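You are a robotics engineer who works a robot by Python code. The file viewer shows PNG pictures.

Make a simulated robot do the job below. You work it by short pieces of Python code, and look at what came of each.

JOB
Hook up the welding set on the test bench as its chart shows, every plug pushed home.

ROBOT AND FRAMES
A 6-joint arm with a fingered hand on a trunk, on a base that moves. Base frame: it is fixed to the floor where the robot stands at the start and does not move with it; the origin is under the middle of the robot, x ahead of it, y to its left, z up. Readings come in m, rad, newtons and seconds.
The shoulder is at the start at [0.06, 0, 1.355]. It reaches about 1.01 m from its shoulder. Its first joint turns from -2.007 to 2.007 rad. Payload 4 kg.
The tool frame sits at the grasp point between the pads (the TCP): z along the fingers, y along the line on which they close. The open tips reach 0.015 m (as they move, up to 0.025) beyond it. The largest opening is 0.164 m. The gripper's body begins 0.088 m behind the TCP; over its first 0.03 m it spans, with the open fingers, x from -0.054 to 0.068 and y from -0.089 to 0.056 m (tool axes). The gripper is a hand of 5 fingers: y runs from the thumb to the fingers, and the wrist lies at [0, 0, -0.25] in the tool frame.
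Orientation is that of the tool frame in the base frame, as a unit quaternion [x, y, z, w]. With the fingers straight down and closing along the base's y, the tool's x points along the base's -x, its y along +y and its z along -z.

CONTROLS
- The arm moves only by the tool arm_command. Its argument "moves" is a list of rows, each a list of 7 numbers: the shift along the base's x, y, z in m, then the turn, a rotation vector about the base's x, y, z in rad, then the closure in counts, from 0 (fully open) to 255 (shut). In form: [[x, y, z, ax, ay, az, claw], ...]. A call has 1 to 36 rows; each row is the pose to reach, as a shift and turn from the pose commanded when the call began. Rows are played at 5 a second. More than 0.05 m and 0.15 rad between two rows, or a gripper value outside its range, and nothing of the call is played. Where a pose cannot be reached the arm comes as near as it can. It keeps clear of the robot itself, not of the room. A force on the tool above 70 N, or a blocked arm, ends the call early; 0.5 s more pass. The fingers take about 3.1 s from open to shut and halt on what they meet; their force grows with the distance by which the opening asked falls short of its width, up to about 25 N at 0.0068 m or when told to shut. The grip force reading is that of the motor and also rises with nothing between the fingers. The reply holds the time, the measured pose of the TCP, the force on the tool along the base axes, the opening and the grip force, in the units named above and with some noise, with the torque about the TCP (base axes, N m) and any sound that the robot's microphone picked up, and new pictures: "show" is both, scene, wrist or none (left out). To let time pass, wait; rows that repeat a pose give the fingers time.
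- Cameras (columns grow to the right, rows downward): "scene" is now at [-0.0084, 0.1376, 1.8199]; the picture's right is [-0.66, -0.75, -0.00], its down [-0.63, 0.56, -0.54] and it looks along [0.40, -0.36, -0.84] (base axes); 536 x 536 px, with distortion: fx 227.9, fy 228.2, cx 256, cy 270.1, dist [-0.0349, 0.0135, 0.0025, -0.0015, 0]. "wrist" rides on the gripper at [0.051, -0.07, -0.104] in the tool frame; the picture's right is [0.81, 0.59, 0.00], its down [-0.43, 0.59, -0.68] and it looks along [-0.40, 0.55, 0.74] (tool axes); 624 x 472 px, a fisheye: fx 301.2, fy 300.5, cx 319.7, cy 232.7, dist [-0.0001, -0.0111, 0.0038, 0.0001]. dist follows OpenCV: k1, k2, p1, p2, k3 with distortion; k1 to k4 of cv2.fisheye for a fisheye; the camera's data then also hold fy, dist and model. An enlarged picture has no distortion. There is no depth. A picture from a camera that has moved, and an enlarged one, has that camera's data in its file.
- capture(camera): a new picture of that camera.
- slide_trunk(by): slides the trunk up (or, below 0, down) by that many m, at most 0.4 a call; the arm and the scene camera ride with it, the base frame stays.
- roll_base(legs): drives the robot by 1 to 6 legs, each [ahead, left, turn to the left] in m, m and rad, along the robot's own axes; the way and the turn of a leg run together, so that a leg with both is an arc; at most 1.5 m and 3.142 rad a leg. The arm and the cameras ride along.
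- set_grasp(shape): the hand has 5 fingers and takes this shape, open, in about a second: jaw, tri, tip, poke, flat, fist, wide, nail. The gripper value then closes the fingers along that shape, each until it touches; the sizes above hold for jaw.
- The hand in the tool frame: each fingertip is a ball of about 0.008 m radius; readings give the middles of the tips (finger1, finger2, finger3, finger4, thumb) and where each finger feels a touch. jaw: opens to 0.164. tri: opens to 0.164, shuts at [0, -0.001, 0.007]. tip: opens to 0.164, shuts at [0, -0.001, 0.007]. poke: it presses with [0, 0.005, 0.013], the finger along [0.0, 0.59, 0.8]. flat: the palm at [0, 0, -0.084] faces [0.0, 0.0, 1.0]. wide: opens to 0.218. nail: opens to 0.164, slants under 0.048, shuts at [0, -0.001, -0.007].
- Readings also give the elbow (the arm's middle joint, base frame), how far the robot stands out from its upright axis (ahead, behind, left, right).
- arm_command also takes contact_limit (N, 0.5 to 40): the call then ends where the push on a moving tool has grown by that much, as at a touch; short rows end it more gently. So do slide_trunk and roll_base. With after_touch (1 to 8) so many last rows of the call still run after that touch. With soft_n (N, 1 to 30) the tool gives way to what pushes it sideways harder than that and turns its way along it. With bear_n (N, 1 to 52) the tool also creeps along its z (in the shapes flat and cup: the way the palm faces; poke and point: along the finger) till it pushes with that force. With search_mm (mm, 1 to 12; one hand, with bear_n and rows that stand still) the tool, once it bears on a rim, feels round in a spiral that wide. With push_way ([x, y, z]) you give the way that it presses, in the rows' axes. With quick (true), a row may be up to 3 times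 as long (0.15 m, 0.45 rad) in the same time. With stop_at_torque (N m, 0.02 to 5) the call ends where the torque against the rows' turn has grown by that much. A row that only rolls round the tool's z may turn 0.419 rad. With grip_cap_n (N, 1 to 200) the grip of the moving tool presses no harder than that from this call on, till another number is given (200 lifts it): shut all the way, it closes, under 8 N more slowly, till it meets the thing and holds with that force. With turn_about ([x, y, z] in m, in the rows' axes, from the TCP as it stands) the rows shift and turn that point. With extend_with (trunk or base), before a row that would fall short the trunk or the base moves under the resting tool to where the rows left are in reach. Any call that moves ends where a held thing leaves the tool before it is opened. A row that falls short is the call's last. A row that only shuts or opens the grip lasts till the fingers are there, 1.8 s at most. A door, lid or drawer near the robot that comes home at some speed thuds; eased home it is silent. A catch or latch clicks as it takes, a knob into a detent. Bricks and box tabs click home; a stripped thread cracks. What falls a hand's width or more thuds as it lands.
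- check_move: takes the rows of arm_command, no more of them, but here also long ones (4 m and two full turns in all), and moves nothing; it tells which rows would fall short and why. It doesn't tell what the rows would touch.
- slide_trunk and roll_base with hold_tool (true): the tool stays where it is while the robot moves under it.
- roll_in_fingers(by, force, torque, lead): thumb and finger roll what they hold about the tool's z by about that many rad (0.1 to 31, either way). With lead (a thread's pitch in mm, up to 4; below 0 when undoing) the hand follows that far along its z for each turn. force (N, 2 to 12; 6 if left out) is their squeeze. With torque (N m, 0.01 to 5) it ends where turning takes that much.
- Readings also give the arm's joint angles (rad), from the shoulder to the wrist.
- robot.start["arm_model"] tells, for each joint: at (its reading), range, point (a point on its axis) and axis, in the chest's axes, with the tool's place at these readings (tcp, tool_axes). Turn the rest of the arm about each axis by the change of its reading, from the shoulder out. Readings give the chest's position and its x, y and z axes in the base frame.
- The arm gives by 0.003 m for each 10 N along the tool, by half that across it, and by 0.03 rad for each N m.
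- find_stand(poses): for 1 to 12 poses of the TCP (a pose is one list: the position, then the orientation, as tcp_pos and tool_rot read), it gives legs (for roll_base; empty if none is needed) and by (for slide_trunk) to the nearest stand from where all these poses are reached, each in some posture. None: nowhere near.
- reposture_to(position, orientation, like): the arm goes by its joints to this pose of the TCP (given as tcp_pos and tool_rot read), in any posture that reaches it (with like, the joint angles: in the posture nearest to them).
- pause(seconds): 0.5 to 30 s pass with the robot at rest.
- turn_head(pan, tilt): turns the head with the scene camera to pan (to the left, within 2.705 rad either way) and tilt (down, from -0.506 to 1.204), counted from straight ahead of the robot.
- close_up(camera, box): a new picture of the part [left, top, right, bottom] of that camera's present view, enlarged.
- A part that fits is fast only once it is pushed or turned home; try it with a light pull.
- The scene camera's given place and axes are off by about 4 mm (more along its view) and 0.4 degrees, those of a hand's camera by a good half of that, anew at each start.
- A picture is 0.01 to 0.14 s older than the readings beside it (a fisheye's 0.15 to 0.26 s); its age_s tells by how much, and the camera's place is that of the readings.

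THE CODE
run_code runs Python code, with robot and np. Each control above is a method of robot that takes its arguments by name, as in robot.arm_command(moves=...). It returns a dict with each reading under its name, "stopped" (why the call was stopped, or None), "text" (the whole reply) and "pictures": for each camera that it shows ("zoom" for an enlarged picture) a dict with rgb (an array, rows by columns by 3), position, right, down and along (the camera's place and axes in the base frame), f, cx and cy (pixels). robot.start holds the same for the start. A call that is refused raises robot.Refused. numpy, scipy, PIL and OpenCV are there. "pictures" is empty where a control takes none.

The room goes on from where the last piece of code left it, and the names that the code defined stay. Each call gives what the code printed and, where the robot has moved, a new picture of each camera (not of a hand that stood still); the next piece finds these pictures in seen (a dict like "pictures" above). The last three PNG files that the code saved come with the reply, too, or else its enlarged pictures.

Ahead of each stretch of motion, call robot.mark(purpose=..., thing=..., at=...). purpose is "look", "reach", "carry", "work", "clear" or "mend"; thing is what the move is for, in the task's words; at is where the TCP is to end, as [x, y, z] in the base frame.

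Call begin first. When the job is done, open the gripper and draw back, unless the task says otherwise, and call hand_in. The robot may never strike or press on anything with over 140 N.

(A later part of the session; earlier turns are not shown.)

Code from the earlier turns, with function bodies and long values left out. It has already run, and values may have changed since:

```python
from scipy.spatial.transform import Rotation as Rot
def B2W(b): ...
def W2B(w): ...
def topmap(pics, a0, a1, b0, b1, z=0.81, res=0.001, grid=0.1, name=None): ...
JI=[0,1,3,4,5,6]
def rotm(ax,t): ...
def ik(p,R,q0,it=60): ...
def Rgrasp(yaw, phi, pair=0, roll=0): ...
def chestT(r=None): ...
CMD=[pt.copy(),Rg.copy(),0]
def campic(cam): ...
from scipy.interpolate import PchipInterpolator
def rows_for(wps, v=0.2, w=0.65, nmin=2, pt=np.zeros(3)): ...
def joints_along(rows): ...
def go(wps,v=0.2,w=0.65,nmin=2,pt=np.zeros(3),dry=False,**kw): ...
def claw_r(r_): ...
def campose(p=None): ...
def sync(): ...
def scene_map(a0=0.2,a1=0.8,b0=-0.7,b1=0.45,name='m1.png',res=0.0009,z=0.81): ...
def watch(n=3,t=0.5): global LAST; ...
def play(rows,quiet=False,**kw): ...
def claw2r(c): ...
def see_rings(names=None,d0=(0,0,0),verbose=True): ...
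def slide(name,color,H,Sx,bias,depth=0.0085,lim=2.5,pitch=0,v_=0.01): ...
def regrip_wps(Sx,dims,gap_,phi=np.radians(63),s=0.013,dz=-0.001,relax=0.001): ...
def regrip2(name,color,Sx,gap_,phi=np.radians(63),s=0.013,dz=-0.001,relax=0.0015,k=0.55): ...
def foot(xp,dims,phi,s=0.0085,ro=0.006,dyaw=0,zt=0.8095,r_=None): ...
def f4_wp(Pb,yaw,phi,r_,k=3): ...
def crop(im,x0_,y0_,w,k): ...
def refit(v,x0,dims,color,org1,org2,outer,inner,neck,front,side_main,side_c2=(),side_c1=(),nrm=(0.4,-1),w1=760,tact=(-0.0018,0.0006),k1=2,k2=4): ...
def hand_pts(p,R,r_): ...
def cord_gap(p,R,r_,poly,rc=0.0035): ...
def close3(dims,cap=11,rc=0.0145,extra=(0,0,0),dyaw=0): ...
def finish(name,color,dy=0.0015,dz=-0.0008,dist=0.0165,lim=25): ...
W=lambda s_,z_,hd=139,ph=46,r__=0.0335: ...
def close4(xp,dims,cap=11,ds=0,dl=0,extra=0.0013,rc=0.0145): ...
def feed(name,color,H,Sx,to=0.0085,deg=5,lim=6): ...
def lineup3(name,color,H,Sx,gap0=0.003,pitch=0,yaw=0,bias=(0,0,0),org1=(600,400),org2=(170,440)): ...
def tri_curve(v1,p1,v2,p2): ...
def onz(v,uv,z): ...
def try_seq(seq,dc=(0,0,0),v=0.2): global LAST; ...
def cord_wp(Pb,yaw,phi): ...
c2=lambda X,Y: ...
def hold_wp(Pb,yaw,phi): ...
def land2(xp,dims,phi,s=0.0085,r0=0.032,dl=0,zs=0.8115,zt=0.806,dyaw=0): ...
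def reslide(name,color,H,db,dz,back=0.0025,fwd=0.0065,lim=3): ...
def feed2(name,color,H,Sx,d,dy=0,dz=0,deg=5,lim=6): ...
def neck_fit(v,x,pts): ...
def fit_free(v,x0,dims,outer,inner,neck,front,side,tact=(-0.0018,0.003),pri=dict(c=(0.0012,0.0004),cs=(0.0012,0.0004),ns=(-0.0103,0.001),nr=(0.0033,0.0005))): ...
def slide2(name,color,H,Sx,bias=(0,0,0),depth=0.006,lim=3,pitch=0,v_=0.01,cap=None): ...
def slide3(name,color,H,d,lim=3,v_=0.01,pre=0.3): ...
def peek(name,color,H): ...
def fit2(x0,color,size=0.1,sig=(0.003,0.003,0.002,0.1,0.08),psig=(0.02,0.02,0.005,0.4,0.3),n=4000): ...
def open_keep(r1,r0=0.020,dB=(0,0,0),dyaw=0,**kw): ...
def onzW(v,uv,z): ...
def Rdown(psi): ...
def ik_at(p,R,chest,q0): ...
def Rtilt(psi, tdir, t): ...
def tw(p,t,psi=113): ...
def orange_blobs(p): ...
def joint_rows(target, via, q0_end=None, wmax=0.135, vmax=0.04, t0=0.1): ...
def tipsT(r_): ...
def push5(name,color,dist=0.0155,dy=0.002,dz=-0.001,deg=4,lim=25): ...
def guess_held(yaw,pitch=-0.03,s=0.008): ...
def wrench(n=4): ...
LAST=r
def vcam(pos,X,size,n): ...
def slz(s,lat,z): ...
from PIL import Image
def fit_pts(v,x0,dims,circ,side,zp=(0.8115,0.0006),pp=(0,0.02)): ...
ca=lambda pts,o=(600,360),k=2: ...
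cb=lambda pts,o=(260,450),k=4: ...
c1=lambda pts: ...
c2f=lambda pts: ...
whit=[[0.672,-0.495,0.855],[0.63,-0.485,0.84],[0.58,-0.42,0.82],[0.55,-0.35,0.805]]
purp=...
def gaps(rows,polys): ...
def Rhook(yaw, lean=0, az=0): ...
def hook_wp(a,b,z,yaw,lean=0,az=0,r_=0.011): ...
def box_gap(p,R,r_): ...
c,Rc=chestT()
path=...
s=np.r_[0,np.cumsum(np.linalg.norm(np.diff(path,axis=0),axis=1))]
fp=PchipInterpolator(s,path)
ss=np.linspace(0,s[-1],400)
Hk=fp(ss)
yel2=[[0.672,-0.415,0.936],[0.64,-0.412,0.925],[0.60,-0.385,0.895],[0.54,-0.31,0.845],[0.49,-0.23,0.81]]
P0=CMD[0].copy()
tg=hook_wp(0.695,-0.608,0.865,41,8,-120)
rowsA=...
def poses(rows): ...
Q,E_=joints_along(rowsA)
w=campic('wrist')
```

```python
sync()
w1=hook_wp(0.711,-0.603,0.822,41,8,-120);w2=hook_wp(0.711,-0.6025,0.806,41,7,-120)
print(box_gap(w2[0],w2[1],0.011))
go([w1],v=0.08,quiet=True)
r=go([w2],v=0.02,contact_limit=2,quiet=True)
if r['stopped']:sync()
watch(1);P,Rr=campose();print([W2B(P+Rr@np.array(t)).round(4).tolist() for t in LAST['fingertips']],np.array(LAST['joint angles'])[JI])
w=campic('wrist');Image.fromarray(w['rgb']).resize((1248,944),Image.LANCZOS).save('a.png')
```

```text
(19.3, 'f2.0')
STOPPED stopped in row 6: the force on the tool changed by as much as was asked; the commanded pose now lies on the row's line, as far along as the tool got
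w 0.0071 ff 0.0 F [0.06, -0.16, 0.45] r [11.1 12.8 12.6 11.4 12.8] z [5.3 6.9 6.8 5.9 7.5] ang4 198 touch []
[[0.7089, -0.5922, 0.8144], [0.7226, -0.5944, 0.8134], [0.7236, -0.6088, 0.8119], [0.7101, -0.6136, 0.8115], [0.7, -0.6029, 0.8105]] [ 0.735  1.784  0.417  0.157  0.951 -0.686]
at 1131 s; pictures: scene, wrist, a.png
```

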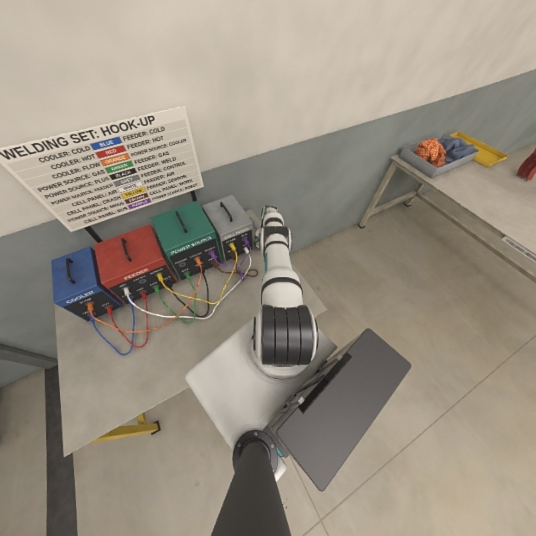

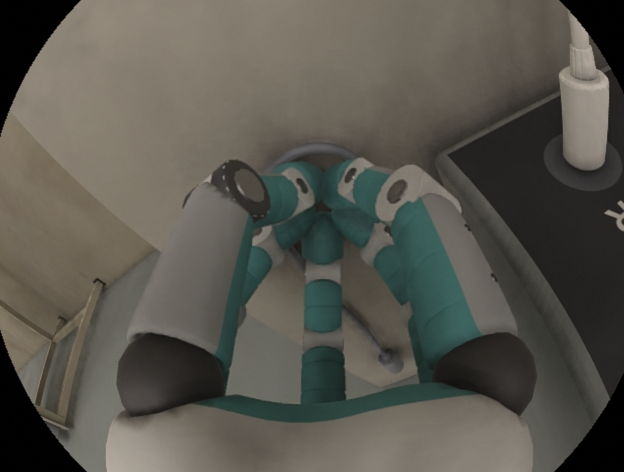

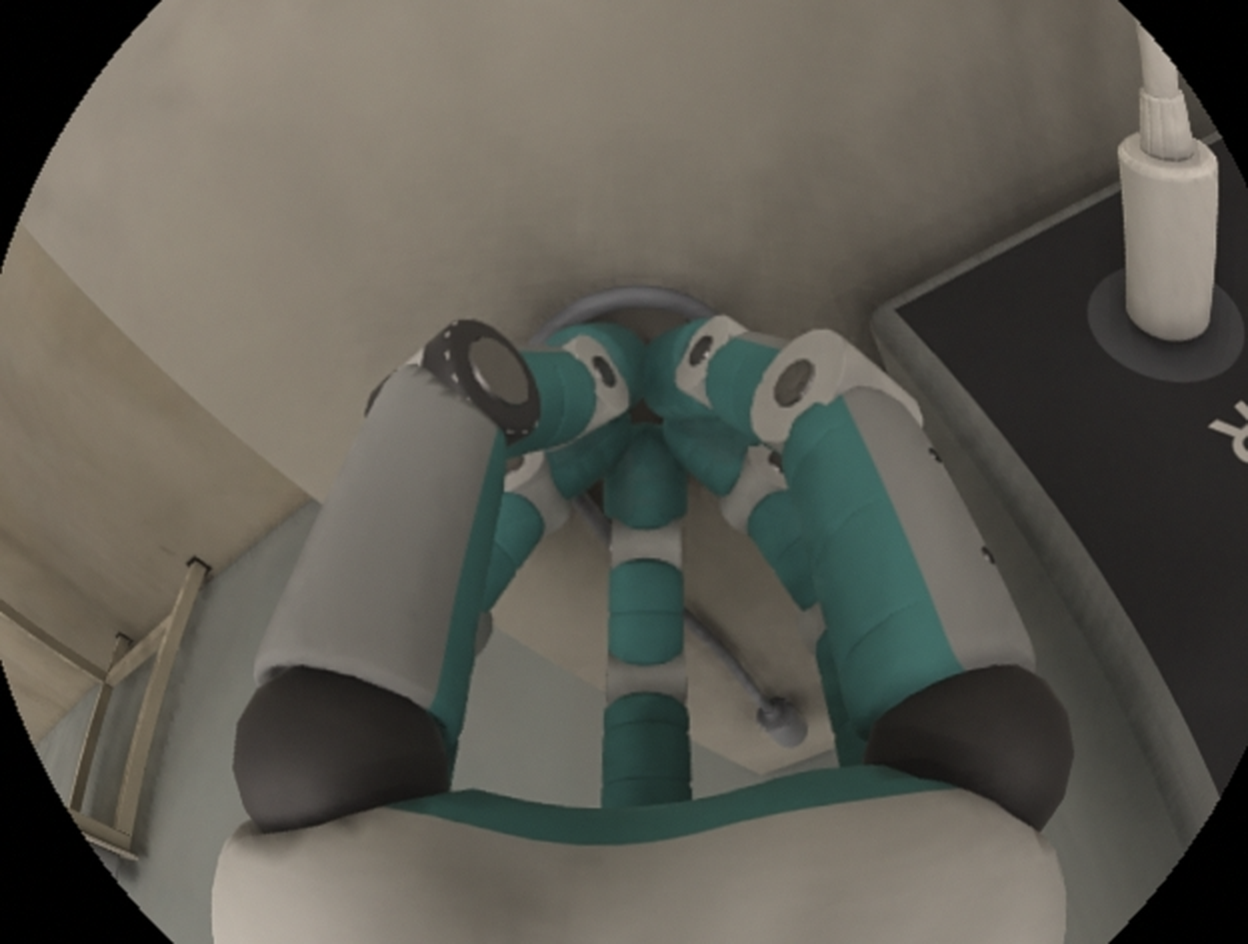

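```python
sync()
wps=[hook_wp(0.66,-0.604,0.8105,40,3,-120,0.014),hook_wp(0.60,-0.606,0.8105,38,0,0,0.015),hook_wp(0.55,-0.607,0.8105,35,0,0,0.015)]
rows=go(wps,v=0.08,dry=True);print([box_gap(*p_)[0] for p_ in poses(rows)],gaps(rows,[purp,whit]))
robot.mark(purpose='carry',thing='grey lead to the free front of the bench',at=[float(c) for c in hook_wp(0.345,0.06,0.8105,-10)[0]])
r=play(rows,quiet=True,bear_n=1.2);print(r['text'][:300]);sync()
watch(1);P,Rr=campose();print([W2B(P+Rr@np.array(t)).round(4).tolist() for t in LAST['fingertips']],np.array(LAST['joint angles'])[JI])
w=campic('wrist');Image.fromarray(w['rgb']).resize((1248,944),Image.LANCZOS).save('a.png')
scene_map(0.45,1.0,-0.72,-0.42,'b.png',res=0.0006,z=0.805);
```

```text
rows 12 maxerr 4.177960795612619e-06 margins [1.1246 0.9664 0.468  2.7108 0.5072 2.3089] min|q6| 0.4050999745997994 end [ 0.8302  1.3543  1.3804  0.0036  0.4051 -0.594 ]
[19.3, 18.9, 18.4, 19.3, 26.7, 38.3, 51.3, 65.2, 79.9, 94.8, 106.4, 111.2] [(54.5, 43.9), (57.2, 42.6), (56.1, 44.4), (56.3, 47.8), (57.7, 51.6), (60.6, 55.6), (65.4, 60.3), (67.3, 64.0), (71.8, 68.8), (78.3, 73.9), (84.7, 77.9), (87.5, 79.7)]
time: 1133.4
tcp_pos: [0.4063, -0.7098, 0.8162]
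tool_rot: [0.784, 0.62, 0.001, 0.0]
wrist_force: [1.4, -0.6, 3.7]
wrist_torque: [0.04, 0.0, 0.0]
width: 0.0147
finger_force: 0.2
shape: jaw
fingertips: [[0.0141, -0.0055, 0.0056], [0.0087, 0.0124, 0.0055], [-0.0092, 0.0128, 0.0058], [-0.0138, -0.0045, 
w 0.0151 ff 0.0 F [0.54, -0.14, 1.35] r [15.1 16.  15.2 14.5 14.8] z [5.6 5.3 6.2 6.  5.6] ang4 198 touch [0, 0, 1, 0, 1]
[[0.5439, -0.5939, 0.8104], [0.5624, -0.599, 0.8108], [0.5606, -0.6181, 0.81], [0.5445, -0.6218, 0.8101], [0.5344, -0.6083, 0.8104]] [ 0.829  1.356  1.384  0.002  0.4   -0.59 ]
at 1134 s; pictures: scene, wrist, a.png, b.png
```

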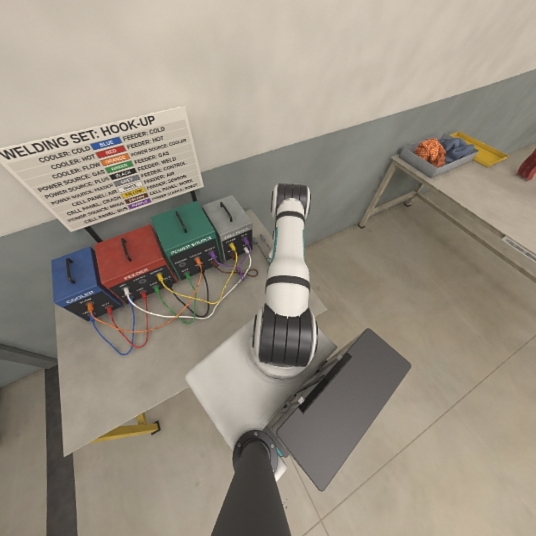

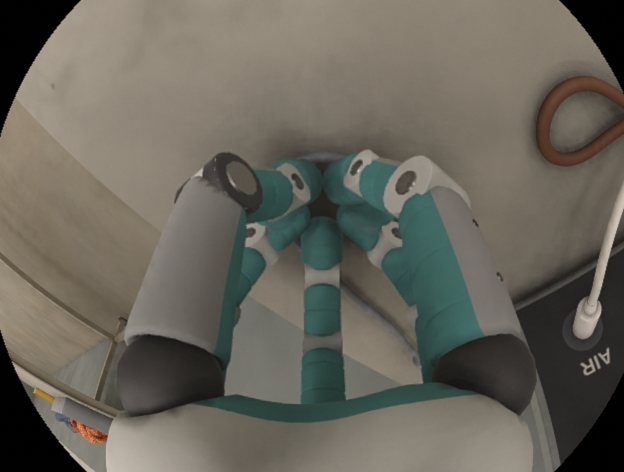

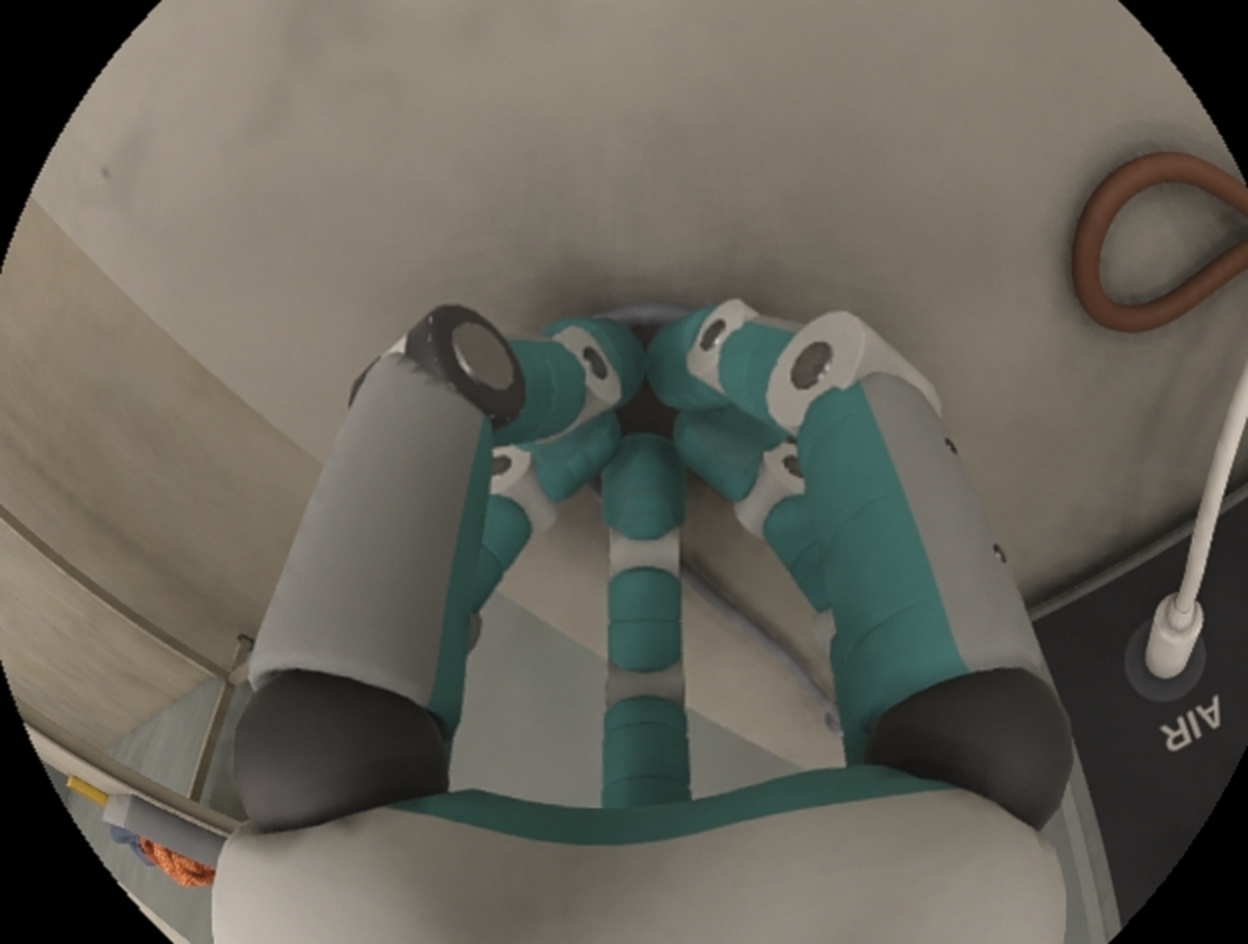

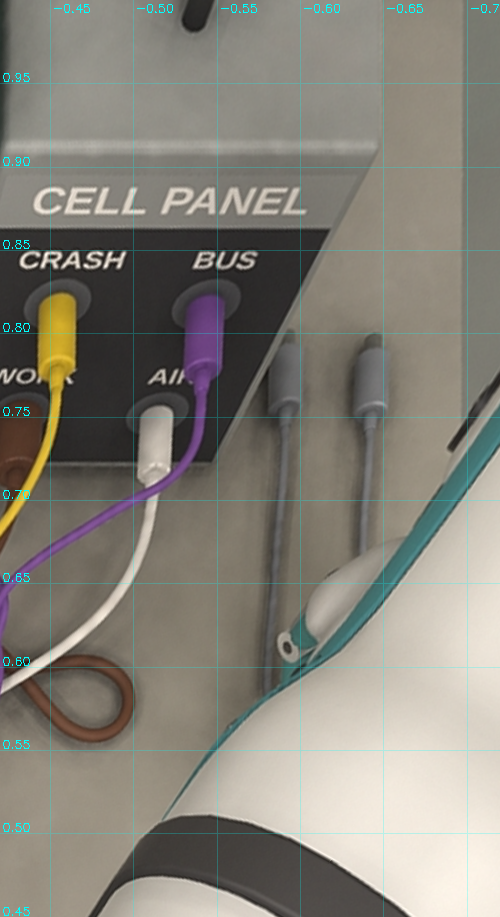

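```python
sync();zc=0.8102
wpsD=[hook_wp(0.46,-0.605,zc,32,0,0,0.015),hook_wp(0.385,-0.56,zc,26,0,0,0.015),hook_wp(0.342,-0.45,zc,18,0,0,0.015),hook_wp(0.335,-0.32,zc,10,0,0,0.015)]
rows=rows_for(wpsD,v=0.12);print(len(rows))
def joints_inplane(rows):
    c,Rc=chestT();q=np.array(LAST['joint angles'])[JI];Q=[];E=[];qp=q.copy()
    for r_ in rows:
        qn,e=ik(Rc.T@(CMD[0]+r_[:3]-c),Rc.T@Rot.from_rotvec(r_[3:6]).as_matrix()@CMD[1],q+(q-qp)*[1,1,1,0,1,0]);qp=q;q=qn;Q.append(q);E.append(e)
    return np.array(Q),np.array(E)
Q,E_=joints_inplane(rows);print(Q.round(2),E_.max())
print(robot.check_move(moves=rows.tolist())['text'])
```

```text
19
[[ 0.84  1.35  1.4   0.    0.38 -0.6 ]
 [ 0.87  1.33  1.46  0.    0.34 -0.62]
 [ 0.9   1.3   1.54  0.    0.3  -0.63]
 [ 0.92  1.28  1.61  0.    0.25 -0.64]
 [ 0.95  1.26  1.68  0.01  0.2  -0.65]
 [ 0.97  1.24  1.76  0.01  0.14 -0.64]
 [ 0.98  1.23  1.84  0.02  0.07 -0.63]
 [ 0.97  1.22  1.9   0.07  0.02 -0.65]
 [ 0.95  1.21  1.96 -0.04 -0.03 -0.49]
 [ 0.93  1.21  2.02 -0.01 -0.09 -0.46]
 [ 0.89  1.21  2.07 -0.01 -0.14 -0.4 ]
 [ 0.84  1.22  2.12 -0.01 -0.2  -0.32]
 [ 0.78  1.23  2.16 -0.   -0.24 -0.24]
 [ 0.72  1.23  2.19 -0.   -0.29 -0.15]
 [ 0.64  1.24  2.22 -0.   -0.32 -0.04]
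 [ 0.55  1.25  2.24 -0.   -0.35  0.07]
 [ 0.45  1.25  2.25 -0.   -0.37  0.2 ]
 [ 0.37  1.26  2.26 -0.   -0.37  0.3 ]
 [ 0.33  1.26  2.26 -0.   -0.37  0.34]] 9.609565803303026e-06
every row is in reach
fingertips at the last pose, as now bent (base frame): [[0.263, -0.368, 0.81], [0.274, -0.383, 0.81], [0.262, -0.397, 0.81], [0.246, -0.391, 0.81], [0.246, -0.373, 0.81]]
at 1134 s; pictures: scene, wrist
```

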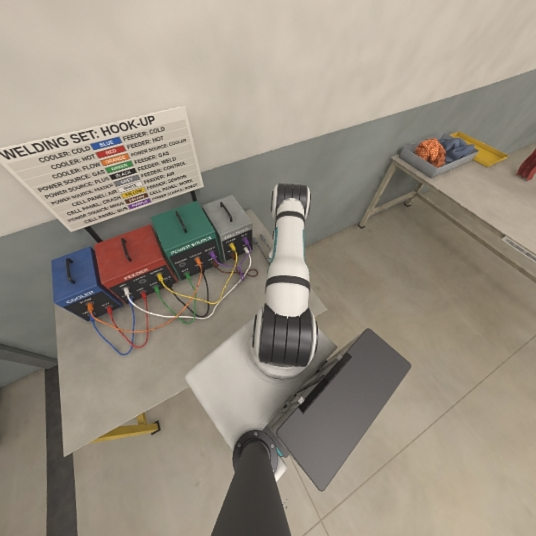

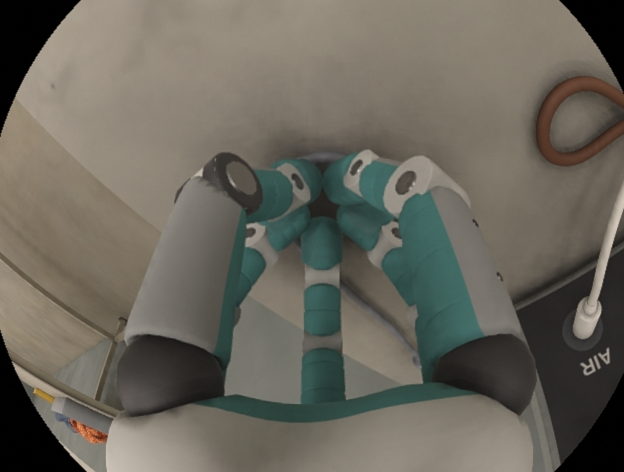

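```python
rows=rows_for(wpsD,v=0.1)
r=play(rows,quiet=True,bear_n=1.2);print(r['stopped'],r['wrist_force']);sync()
P,Rr=campose();print([W2B(P+Rr@np.array(t)).round(4).tolist() for t in LAST['fingertips']],np.array(LAST['joint angles'])[JI])
w=campic('wrist');topmap([w],0.25,0.62,-0.7,-0.25,z=0.805,name='a.png',res=0.0006,grid=0.05)
scene_map(0.25,0.75,-0.72,-0.2,'b.png',res=0.0007,z=0.805);
```

```text
None [-0.7, -0.3, 1.9]
[[0.3763, -0.5336, 0.8112], [0.3926, -0.5426, 0.8102], [0.3896, -0.5584, 0.8106], [0.372, -0.5612, 0.8108], [0.3629, -0.5456, 0.8094]] [ 0.958  1.22   1.929  0.12   0.    -0.665]
at 1137 s; pictures: scene, wrist, a.png, b.png
```

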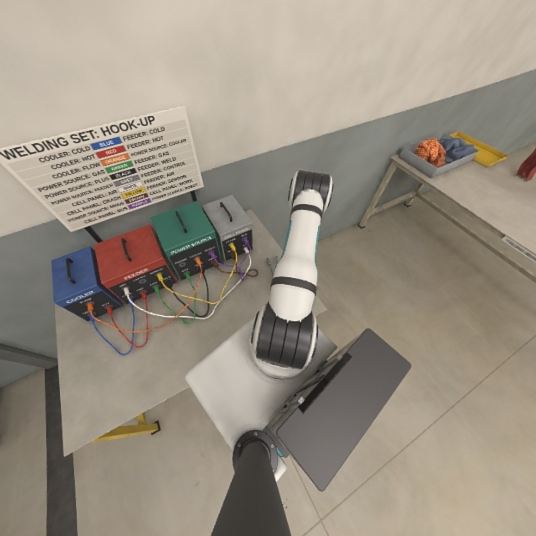

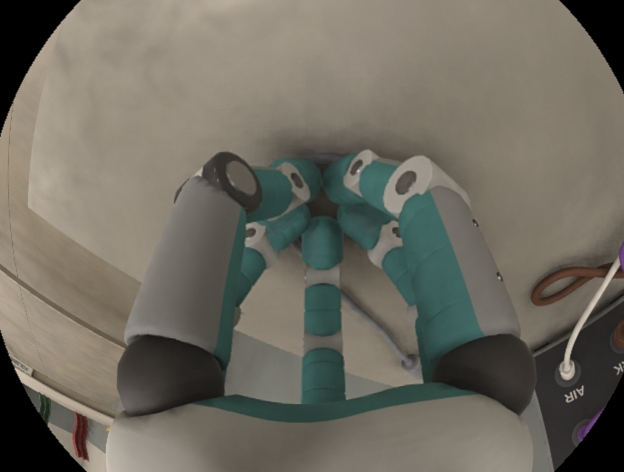

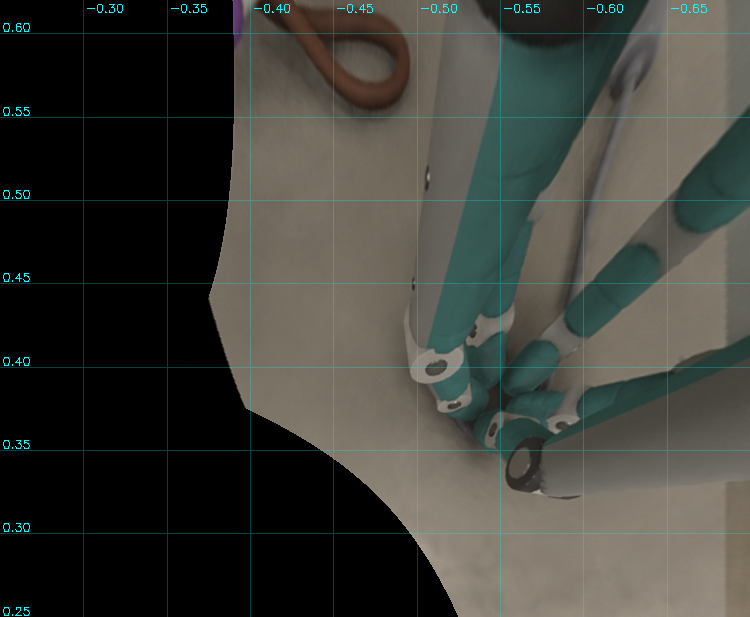

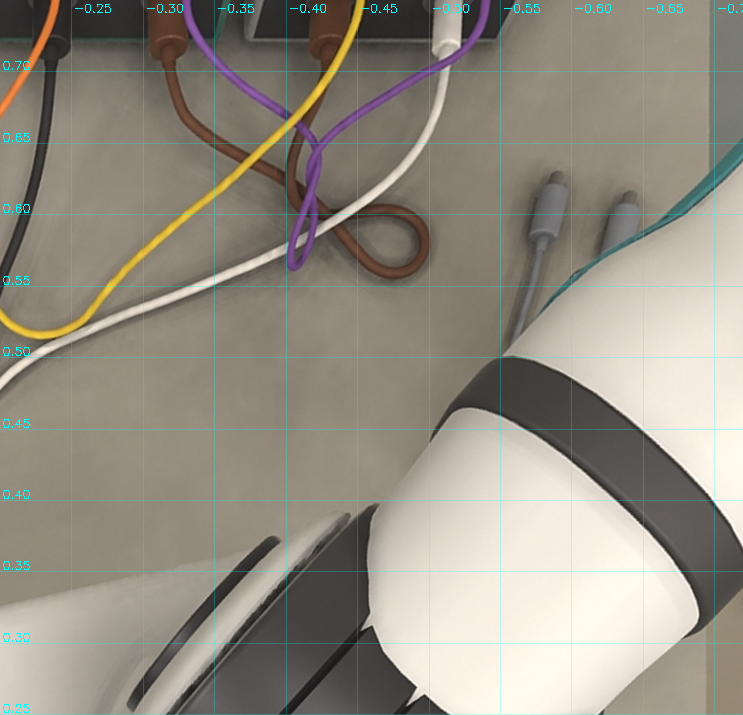

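```python
print(r['text'][-900:])
sync()
wpsD=[hook_wp(0.342,-0.45,zc,18,0,0,0.015),hook_wp(0.335,-0.32,zc,10,0,0,0.015)]
rows=rows_for(wpsD,v=0.1);Q,E_=joints_inplane(rows);print(Q.round(2),E_.max())
print(robot.check_move(moves=rows.tolist())['text'])
```

```text
0.6166, 0.8156]
tool_rot: [0.835, 0.55, -0.001, -0.004]
wrist_force: [-0.7, -0.3, 1.9]
wrist_torque: [0.03, 0.07, -0.03]
width: 0.0145
finger_force: 0.1
shape: jaw
fingertips: [[0.0141, -0.0055, 0.0056], [0.0084, 0.0122, 0.0066], [-0.0077, 0.0122, 0.0062], [-0.0138, -0.0045, 0.006], [-0.0002, -0.0164, 0.0075]]
joint angles: [0.958, 1.22, 0.0, 1.929, 0.12, 0.0, -0.665]
elbow: [0.2287, -0.5884, 1.4692]
out of reach, approached as far as the arm can: row 11 (row 11: the arm can't take that pose from this posture; short by 0.013 m and 0.017 rad)
joints allow a turn about the tool's z of: [4.712, -4.712]
trunk travel left (down, up): [-0.915, 0.075]
robot x, y, heading: [-0.0337, -0.3097, 0.005]
stands out: [0.347, 0.331, 0.308, 0.383]
chest position: [-0.0281, -0.3103, 1.3868]
chest axes: [[1.0, 0.0069, -0.0008], [-0.0069, 1.0, 0.0009], [0.0008, -0.0009, 1.0]]
head pan, tilt: [-0.724, 1.002]
[[ 0.95  1.22  1.95 -0.   -0.02 -0.53]
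 [ 0.93  1.22  1.99 -0.   -0.06 -0.49]
 [ 0.9   1.21  2.04 -0.   -0.11 -0.44]
 [ 0.87  1.22  2.08 -0.   -0.15 -0.38]
 [ 0.83  1.22  2.12 -0.   -0.2  -0.31]
 [ 0.78  1.23  2.15 -0.   -0.24 -0.24]
 [ 0.73  1.23  2.18 -0.   -0.27 -0.16]
 [ 0.66  1.24  2.21 -0.   -0.3  -0.08]
 [ 0.59  1.25  2.23 -0.   -0.33  0.02]
 [ 0.51  1.25  2.24 -0.   -0.35  0.12]
 [ 0.43  1.26  2.25 -0.   -0.36  0.23]
 [ 0.36  1.26  2.25 -0.   -0.37  0.31]
 [ 0.33  1.26  2.25 -0.   -0.37  0.35]] 6.416483941591822e-06
every row is in reach
fingertips at the last pose, as now bent (base frame): [[0.263, -0.37, 0.809], [0.274, -0.385, 0.809], [0.263, -0.398, 0.809], [0.247, -0.393, 0.809], [0.246, -0.375, 0.808]]
at 1137 s; pictures: scene, wrist
```

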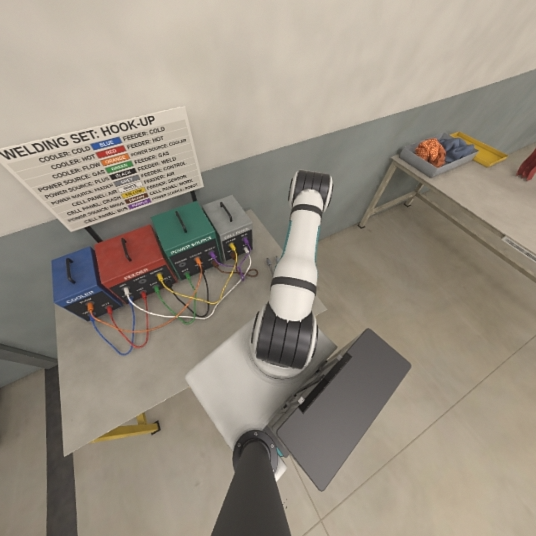

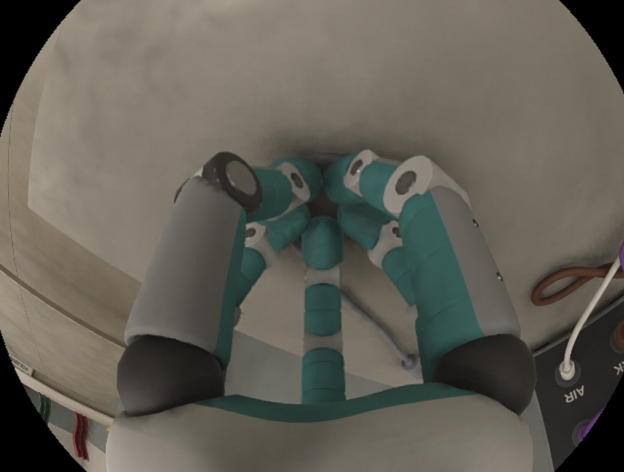

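```python
zc=0.8105
wpsD=[hook_wp(0.342,-0.45,zc,18,0,0,0.015),hook_wp(0.335,-0.32,zc,10,0,0,0.015)]
rows=rows_for(wpsD,v=0.1)
r=play(rows,quiet=True);print(r['stopped'],r['wrist_force'],[l for l in r['text'].split('\n') if 'reach' in l])
P,Rr=campose();print([W2B(P+Rr@np.array(t)).round(4).tolist() for t in LAST['fingertips']],np.array(LAST['joint angles'])[JI])
w=campic('wrist');topmap([w],0.25,0.62,-0.65,-0.15,z=0.805,name='a.png',res=0.0006,grid=0.05)
scene_map(0.25,0.75,-0.72,-0.2,'b.png',res=0.0007,z=0.805);
```

```text
None [0.8, 0.1, 1.8] []
[[0.335, -0.307, 0.8107], [0.3487, -0.32, 0.811], [0.3416, -0.3345, 0.8115], [0.324, -0.3326, 0.8117], [0.3188, -0.3142, 0.8097]] [ 0.337  1.257  2.255  0.002 -0.368  0.342]
at 1140 s; pictures: scene, wrist, a.png, b.png
```

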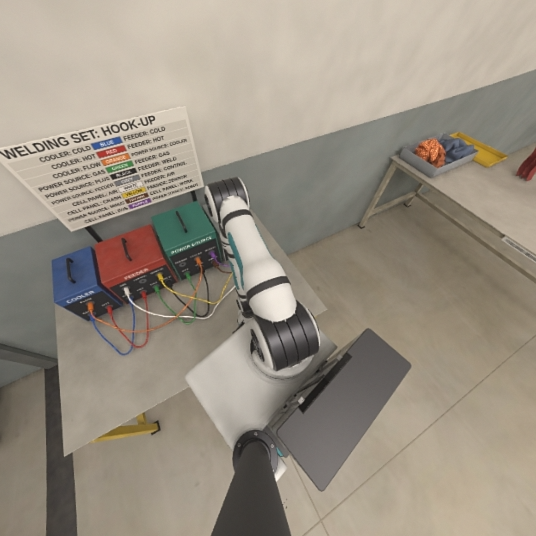

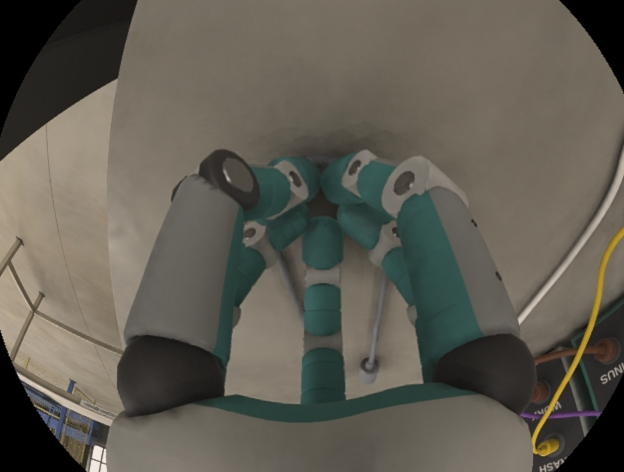

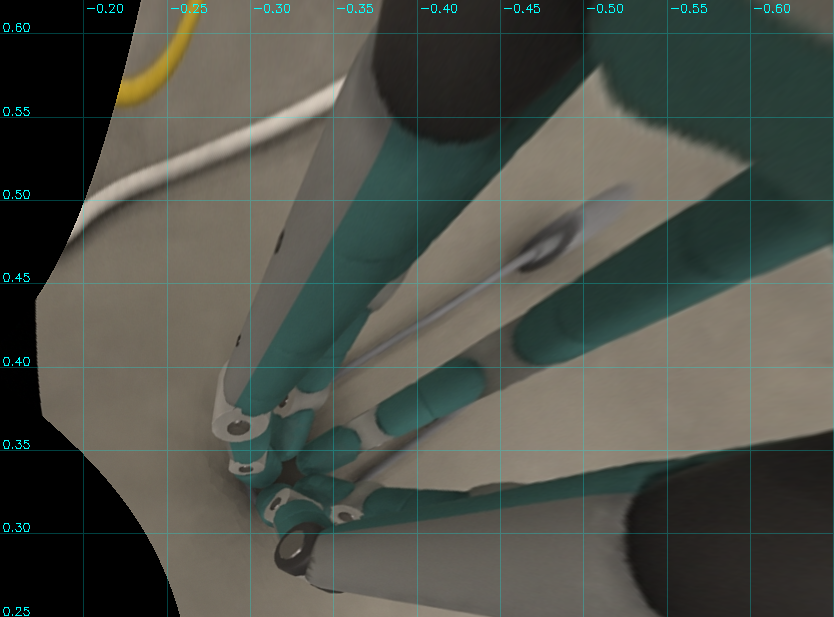

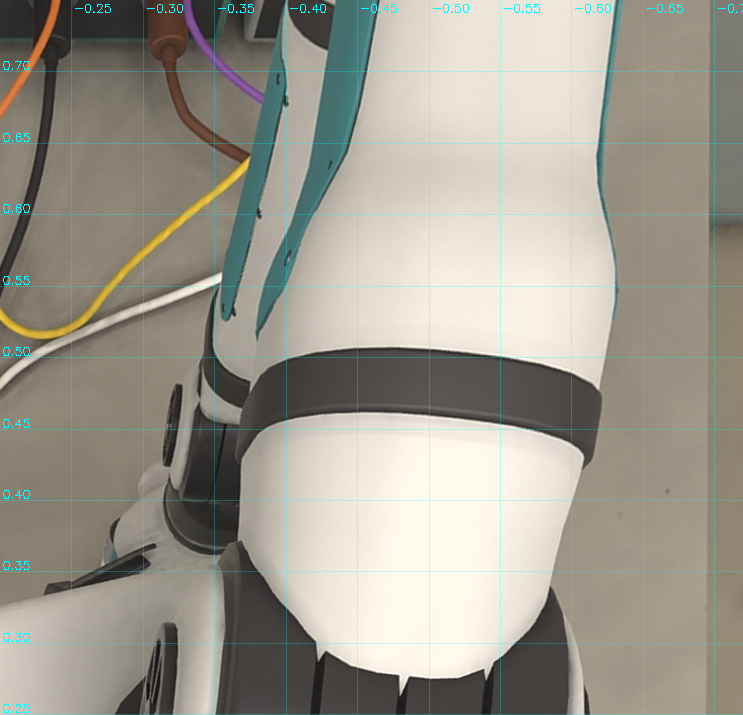

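```python
wpsD=[hook_wp(0.333,-0.20,0.8105,3,2,98,0.015),hook_wp(0.335,-0.07,0.8102,-5,8,98,0.015),hook_wp(0.34,0.06,0.8098,-10,12,98,0.015)]
rows=rows_for(wpsD,v=0.11);Q,E_=joints_along(rows);print(Q[::2].round(2),E_.max())
print(robot.check_move(moves=rows.tolist())['text'][:200])
oran=[[0.672,-0.229,0.936],[0.63,-0.22,0.925],[0.55,-0.13,0.875],[0.50,-0.03,0.835],[0.505,0.08,0.835],[0.56,0.19,0.875]]
print(min(g_[0] for g_ in gaps(rows,[oran])))
```

```text
[[ 0.3   1.26  2.26  0.   -0.38  0.38]
 [ 0.12  1.26  2.26  0.03 -0.38  0.57]
 [-0.07  1.25  2.24  0.07 -0.35  0.77]
 [-0.26  1.24  2.21  0.15 -0.3   0.93]
 [-0.42  1.22  2.15  0.36 -0.21  0.94]
 [-0.55  1.21  2.07  0.88 -0.12  0.59]
 [-0.66  1.22  1.98  1.97 -0.12 -0.36]
 [-0.74  1.23  1.87  2.53 -0.21 -0.81]
 [-0.8   1.25  1.74  2.74 -0.32 -0.94]
 [-0.83  1.27  1.66  2.8  -0.39 -0.96]] 9.023956476491205e-06
every row is in reach
fingertips at the last pose, as now bent (base frame): [[0.353, -0.002, 0.808], [0.359, -0.02, 0.813], [0.344, -0.028, 0.815], [0.331, -0.018, 0.813], [0.336, -0.001, 0.808]]
93.5
at 1140 s; pictures: scene, wrist
```

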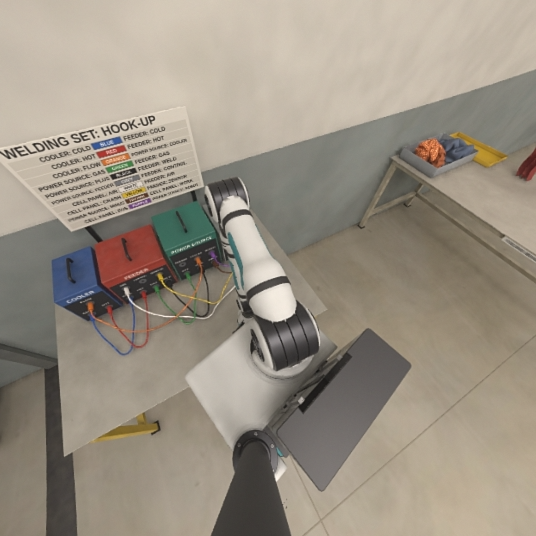

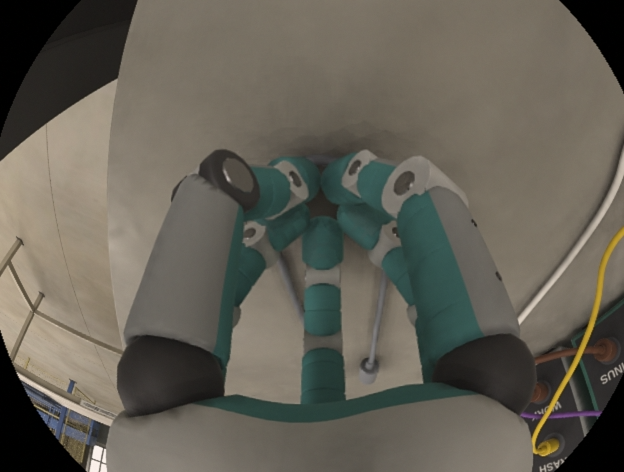

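```python
wpsD=[hook_wp(0.333,-0.20,0.8105,3,3,135,0.015),hook_wp(0.335,-0.07,0.8103,-5,9,135,0.015),hook_wp(0.338,0.055,0.8103,-10,13,140,0.015)]
rows=rows_for(wpsD,v=0.11);Q,E_=joints_along(rows);print(Q[::2].round(2),E_.max())
assert np.abs(np.diff(Q,axis=0)).max()<0.3 and Q[-1,3]<2.2
r=play(rows,quiet=True);print(r['stopped'],r['wrist_force'],[l for l in r['text'].split('\n') if 'reach' in l])
P,Rr=campose();print([W2B(P+Rr@np.array(t)).round(4).tolist() for t in LAST['fingertips']],np.array(LAST['joint angles'])[JI])
w=campic('wrist');topmap([w],0.25,0.55,-0.3,0.15,z=0.807,name='a.png',res=0.0005,grid=0.05)
scene_map(0.2,0.75,-0.4,0.2,'b.png',res=0.0007,z=0.807);
```

```text
[[ 0.3   1.26  2.26  0.   -0.38  0.38]
 [ 0.12  1.26  2.26  0.04 -0.4   0.57]
 [-0.08  1.26  2.26  0.09 -0.39  0.76]
 [-0.27  1.24  2.23  0.17 -0.36  0.92]
 [-0.44  1.23  2.18  0.33 -0.3   0.98]
 [-0.58  1.22  2.12  0.6  -0.24  0.9 ]
 [-0.69  1.22  2.04  1.04 -0.19  0.61]
 [-0.78  1.22  1.95  1.58 -0.19  0.18]
 [-0.85  1.24  1.84  2.04 -0.23 -0.19]
 [-0.88  1.25  1.78  2.21 -0.28 -0.31]] 7.851870434992967e-06
Traceback (most recent call last):
  File "code549", line 3, in <module>
    assert np.abs(np.diff(Q,axis=0)).max()<0.3 and Q[-1,3]<2.2
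           ^^^^^^^^^^^^^^^^^^^^^^^^^^^^^^^^^^^^^^^^^^^^^^^^^^^
AssertionError
at 1140 s; pictures: none, as the robot has not moved
```

```python
r=play(rows,quiet=True);print(r['stopped'],r['wrist_force'],[l for l in r['text'].split('\n') if 'reach' in l])
P,Rr=campose();print([W2B(P+Rr@np.array(t)).round(4).tolist() for t in LAST['fingertips']],np.array(LAST['joint angles'])[JI])
w=campic('wrist');topmap([w],0.25,0.55,-0.3,0.15,z=0.807,name='a.png',res=0.0005,grid=0.05)
scene_map(0.2,0.75,-0.4,0.2,'b.png',res=0.0007,z=0.807);
```

```text
STOPPED stopped in row 2: the held thing left the tool; the commanded pose is now the measured one
stopped in row 2: the held thing left the tool; the commanded pose is now the measured one [0.1, -0.3, -0.3] []
[[0.3366, -0.3035, 0.8098], [0.3501, -0.315, 0.8095], [0.3428, -0.3314, 0.8097], [0.3245, -0.3291, 0.8094], [0.3213, -0.3113, 0.8098]] [ 0.319  1.258  2.255  0.007 -0.377  0.353]
at 1141 s; pictures: scene, wrist, a.png, b.png
```

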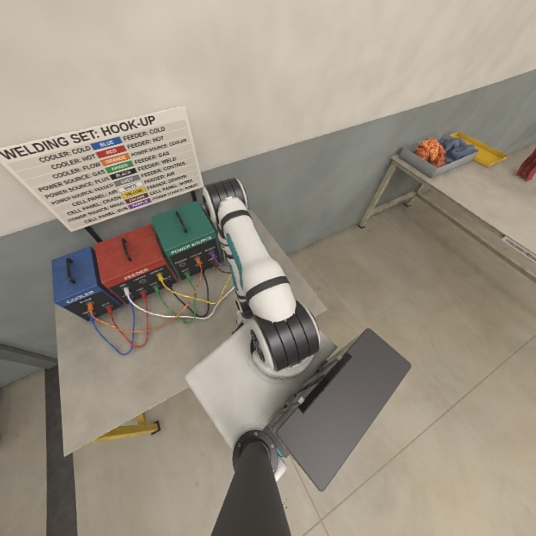

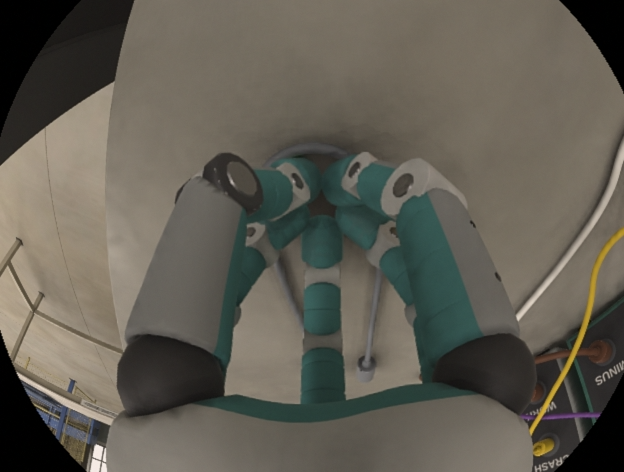

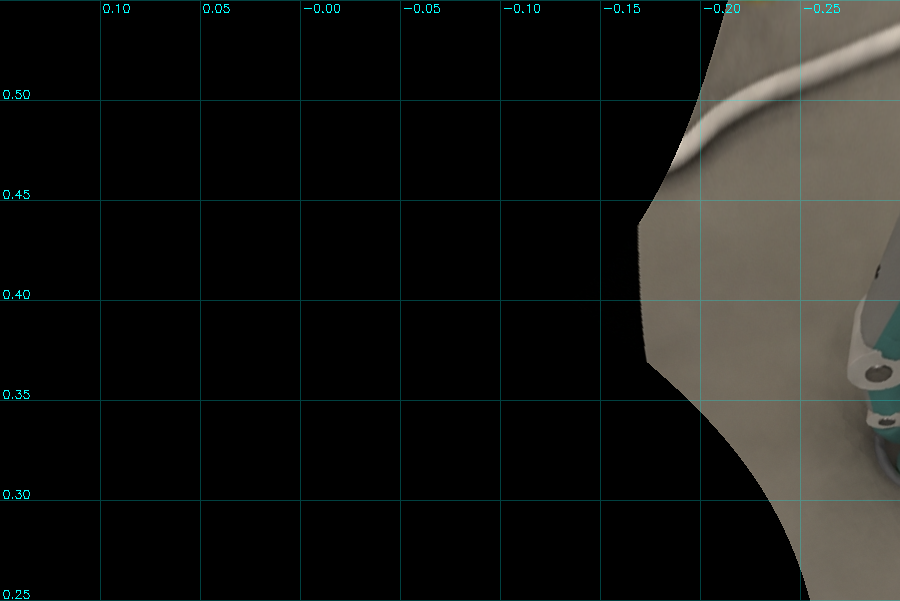

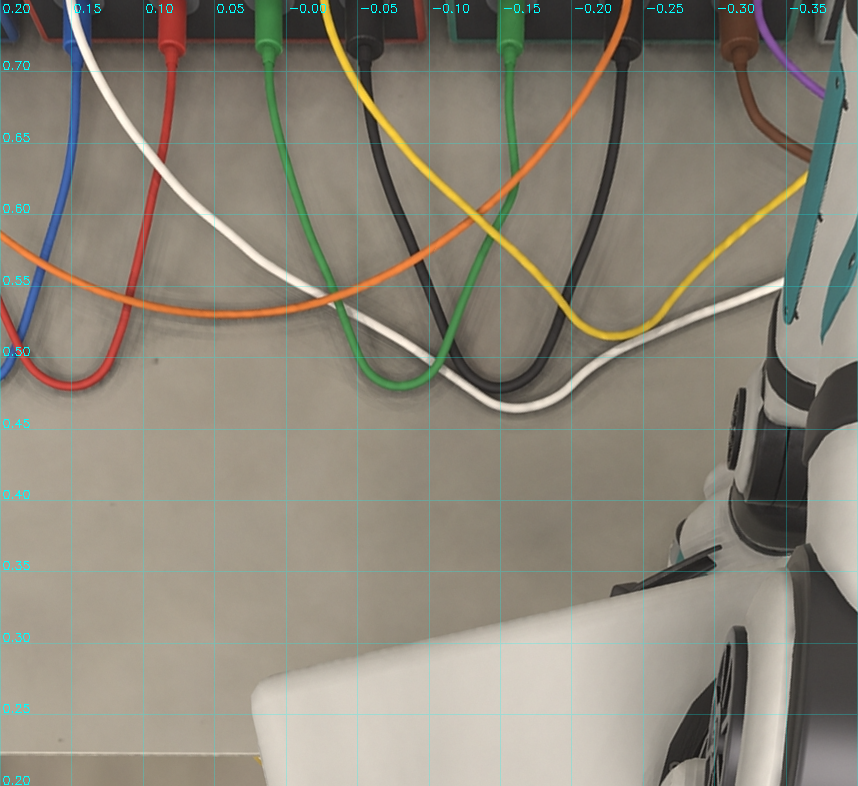

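```python
sync()
wpsD=[hook_wp(0.333,-0.20,0.8097,3,3,135,0.015),hook_wp(0.335,-0.07,0.8097,-5,9,135,0.015),hook_wp(0.338,0.055,0.8097,-10,13,140,0.015)]
rows=rows_for(wpsD,v=0.1)
r=play(rows,quiet=True);print(r['stopped'],r['wrist_force'],[l for l in r['text'].split('\n') if 'reach' in l])
P,Rr=campose();print([W2B(P+Rr@np.array(t)).round(4).tolist() for t in LAST['fingertips']],np.array(LAST['joint angles'])[JI])
w=campic('wrist');topmap([w],0.25,0.55,-0.3,0.15,z=0.807,name='a.png',res=0.0005,grid=0.05)
scene_map(0.2,0.75,-0.4,0.2,'b.png',res=0.0007,z=0.807);
```

```text
None [-0.6, 0.0, 0.3] []
[[0.3439, 0.0695, 0.813], [0.3517, 0.0541, 0.8157], [0.3391, 0.0412, 0.8155], [0.3231, 0.0495, 0.8114], [0.3264, 0.0671, 0.8099]] [-0.871  1.244  1.787  2.18  -0.26  -0.288]
at 1146 s; pictures: scene, wrist, a.png, b.png
```

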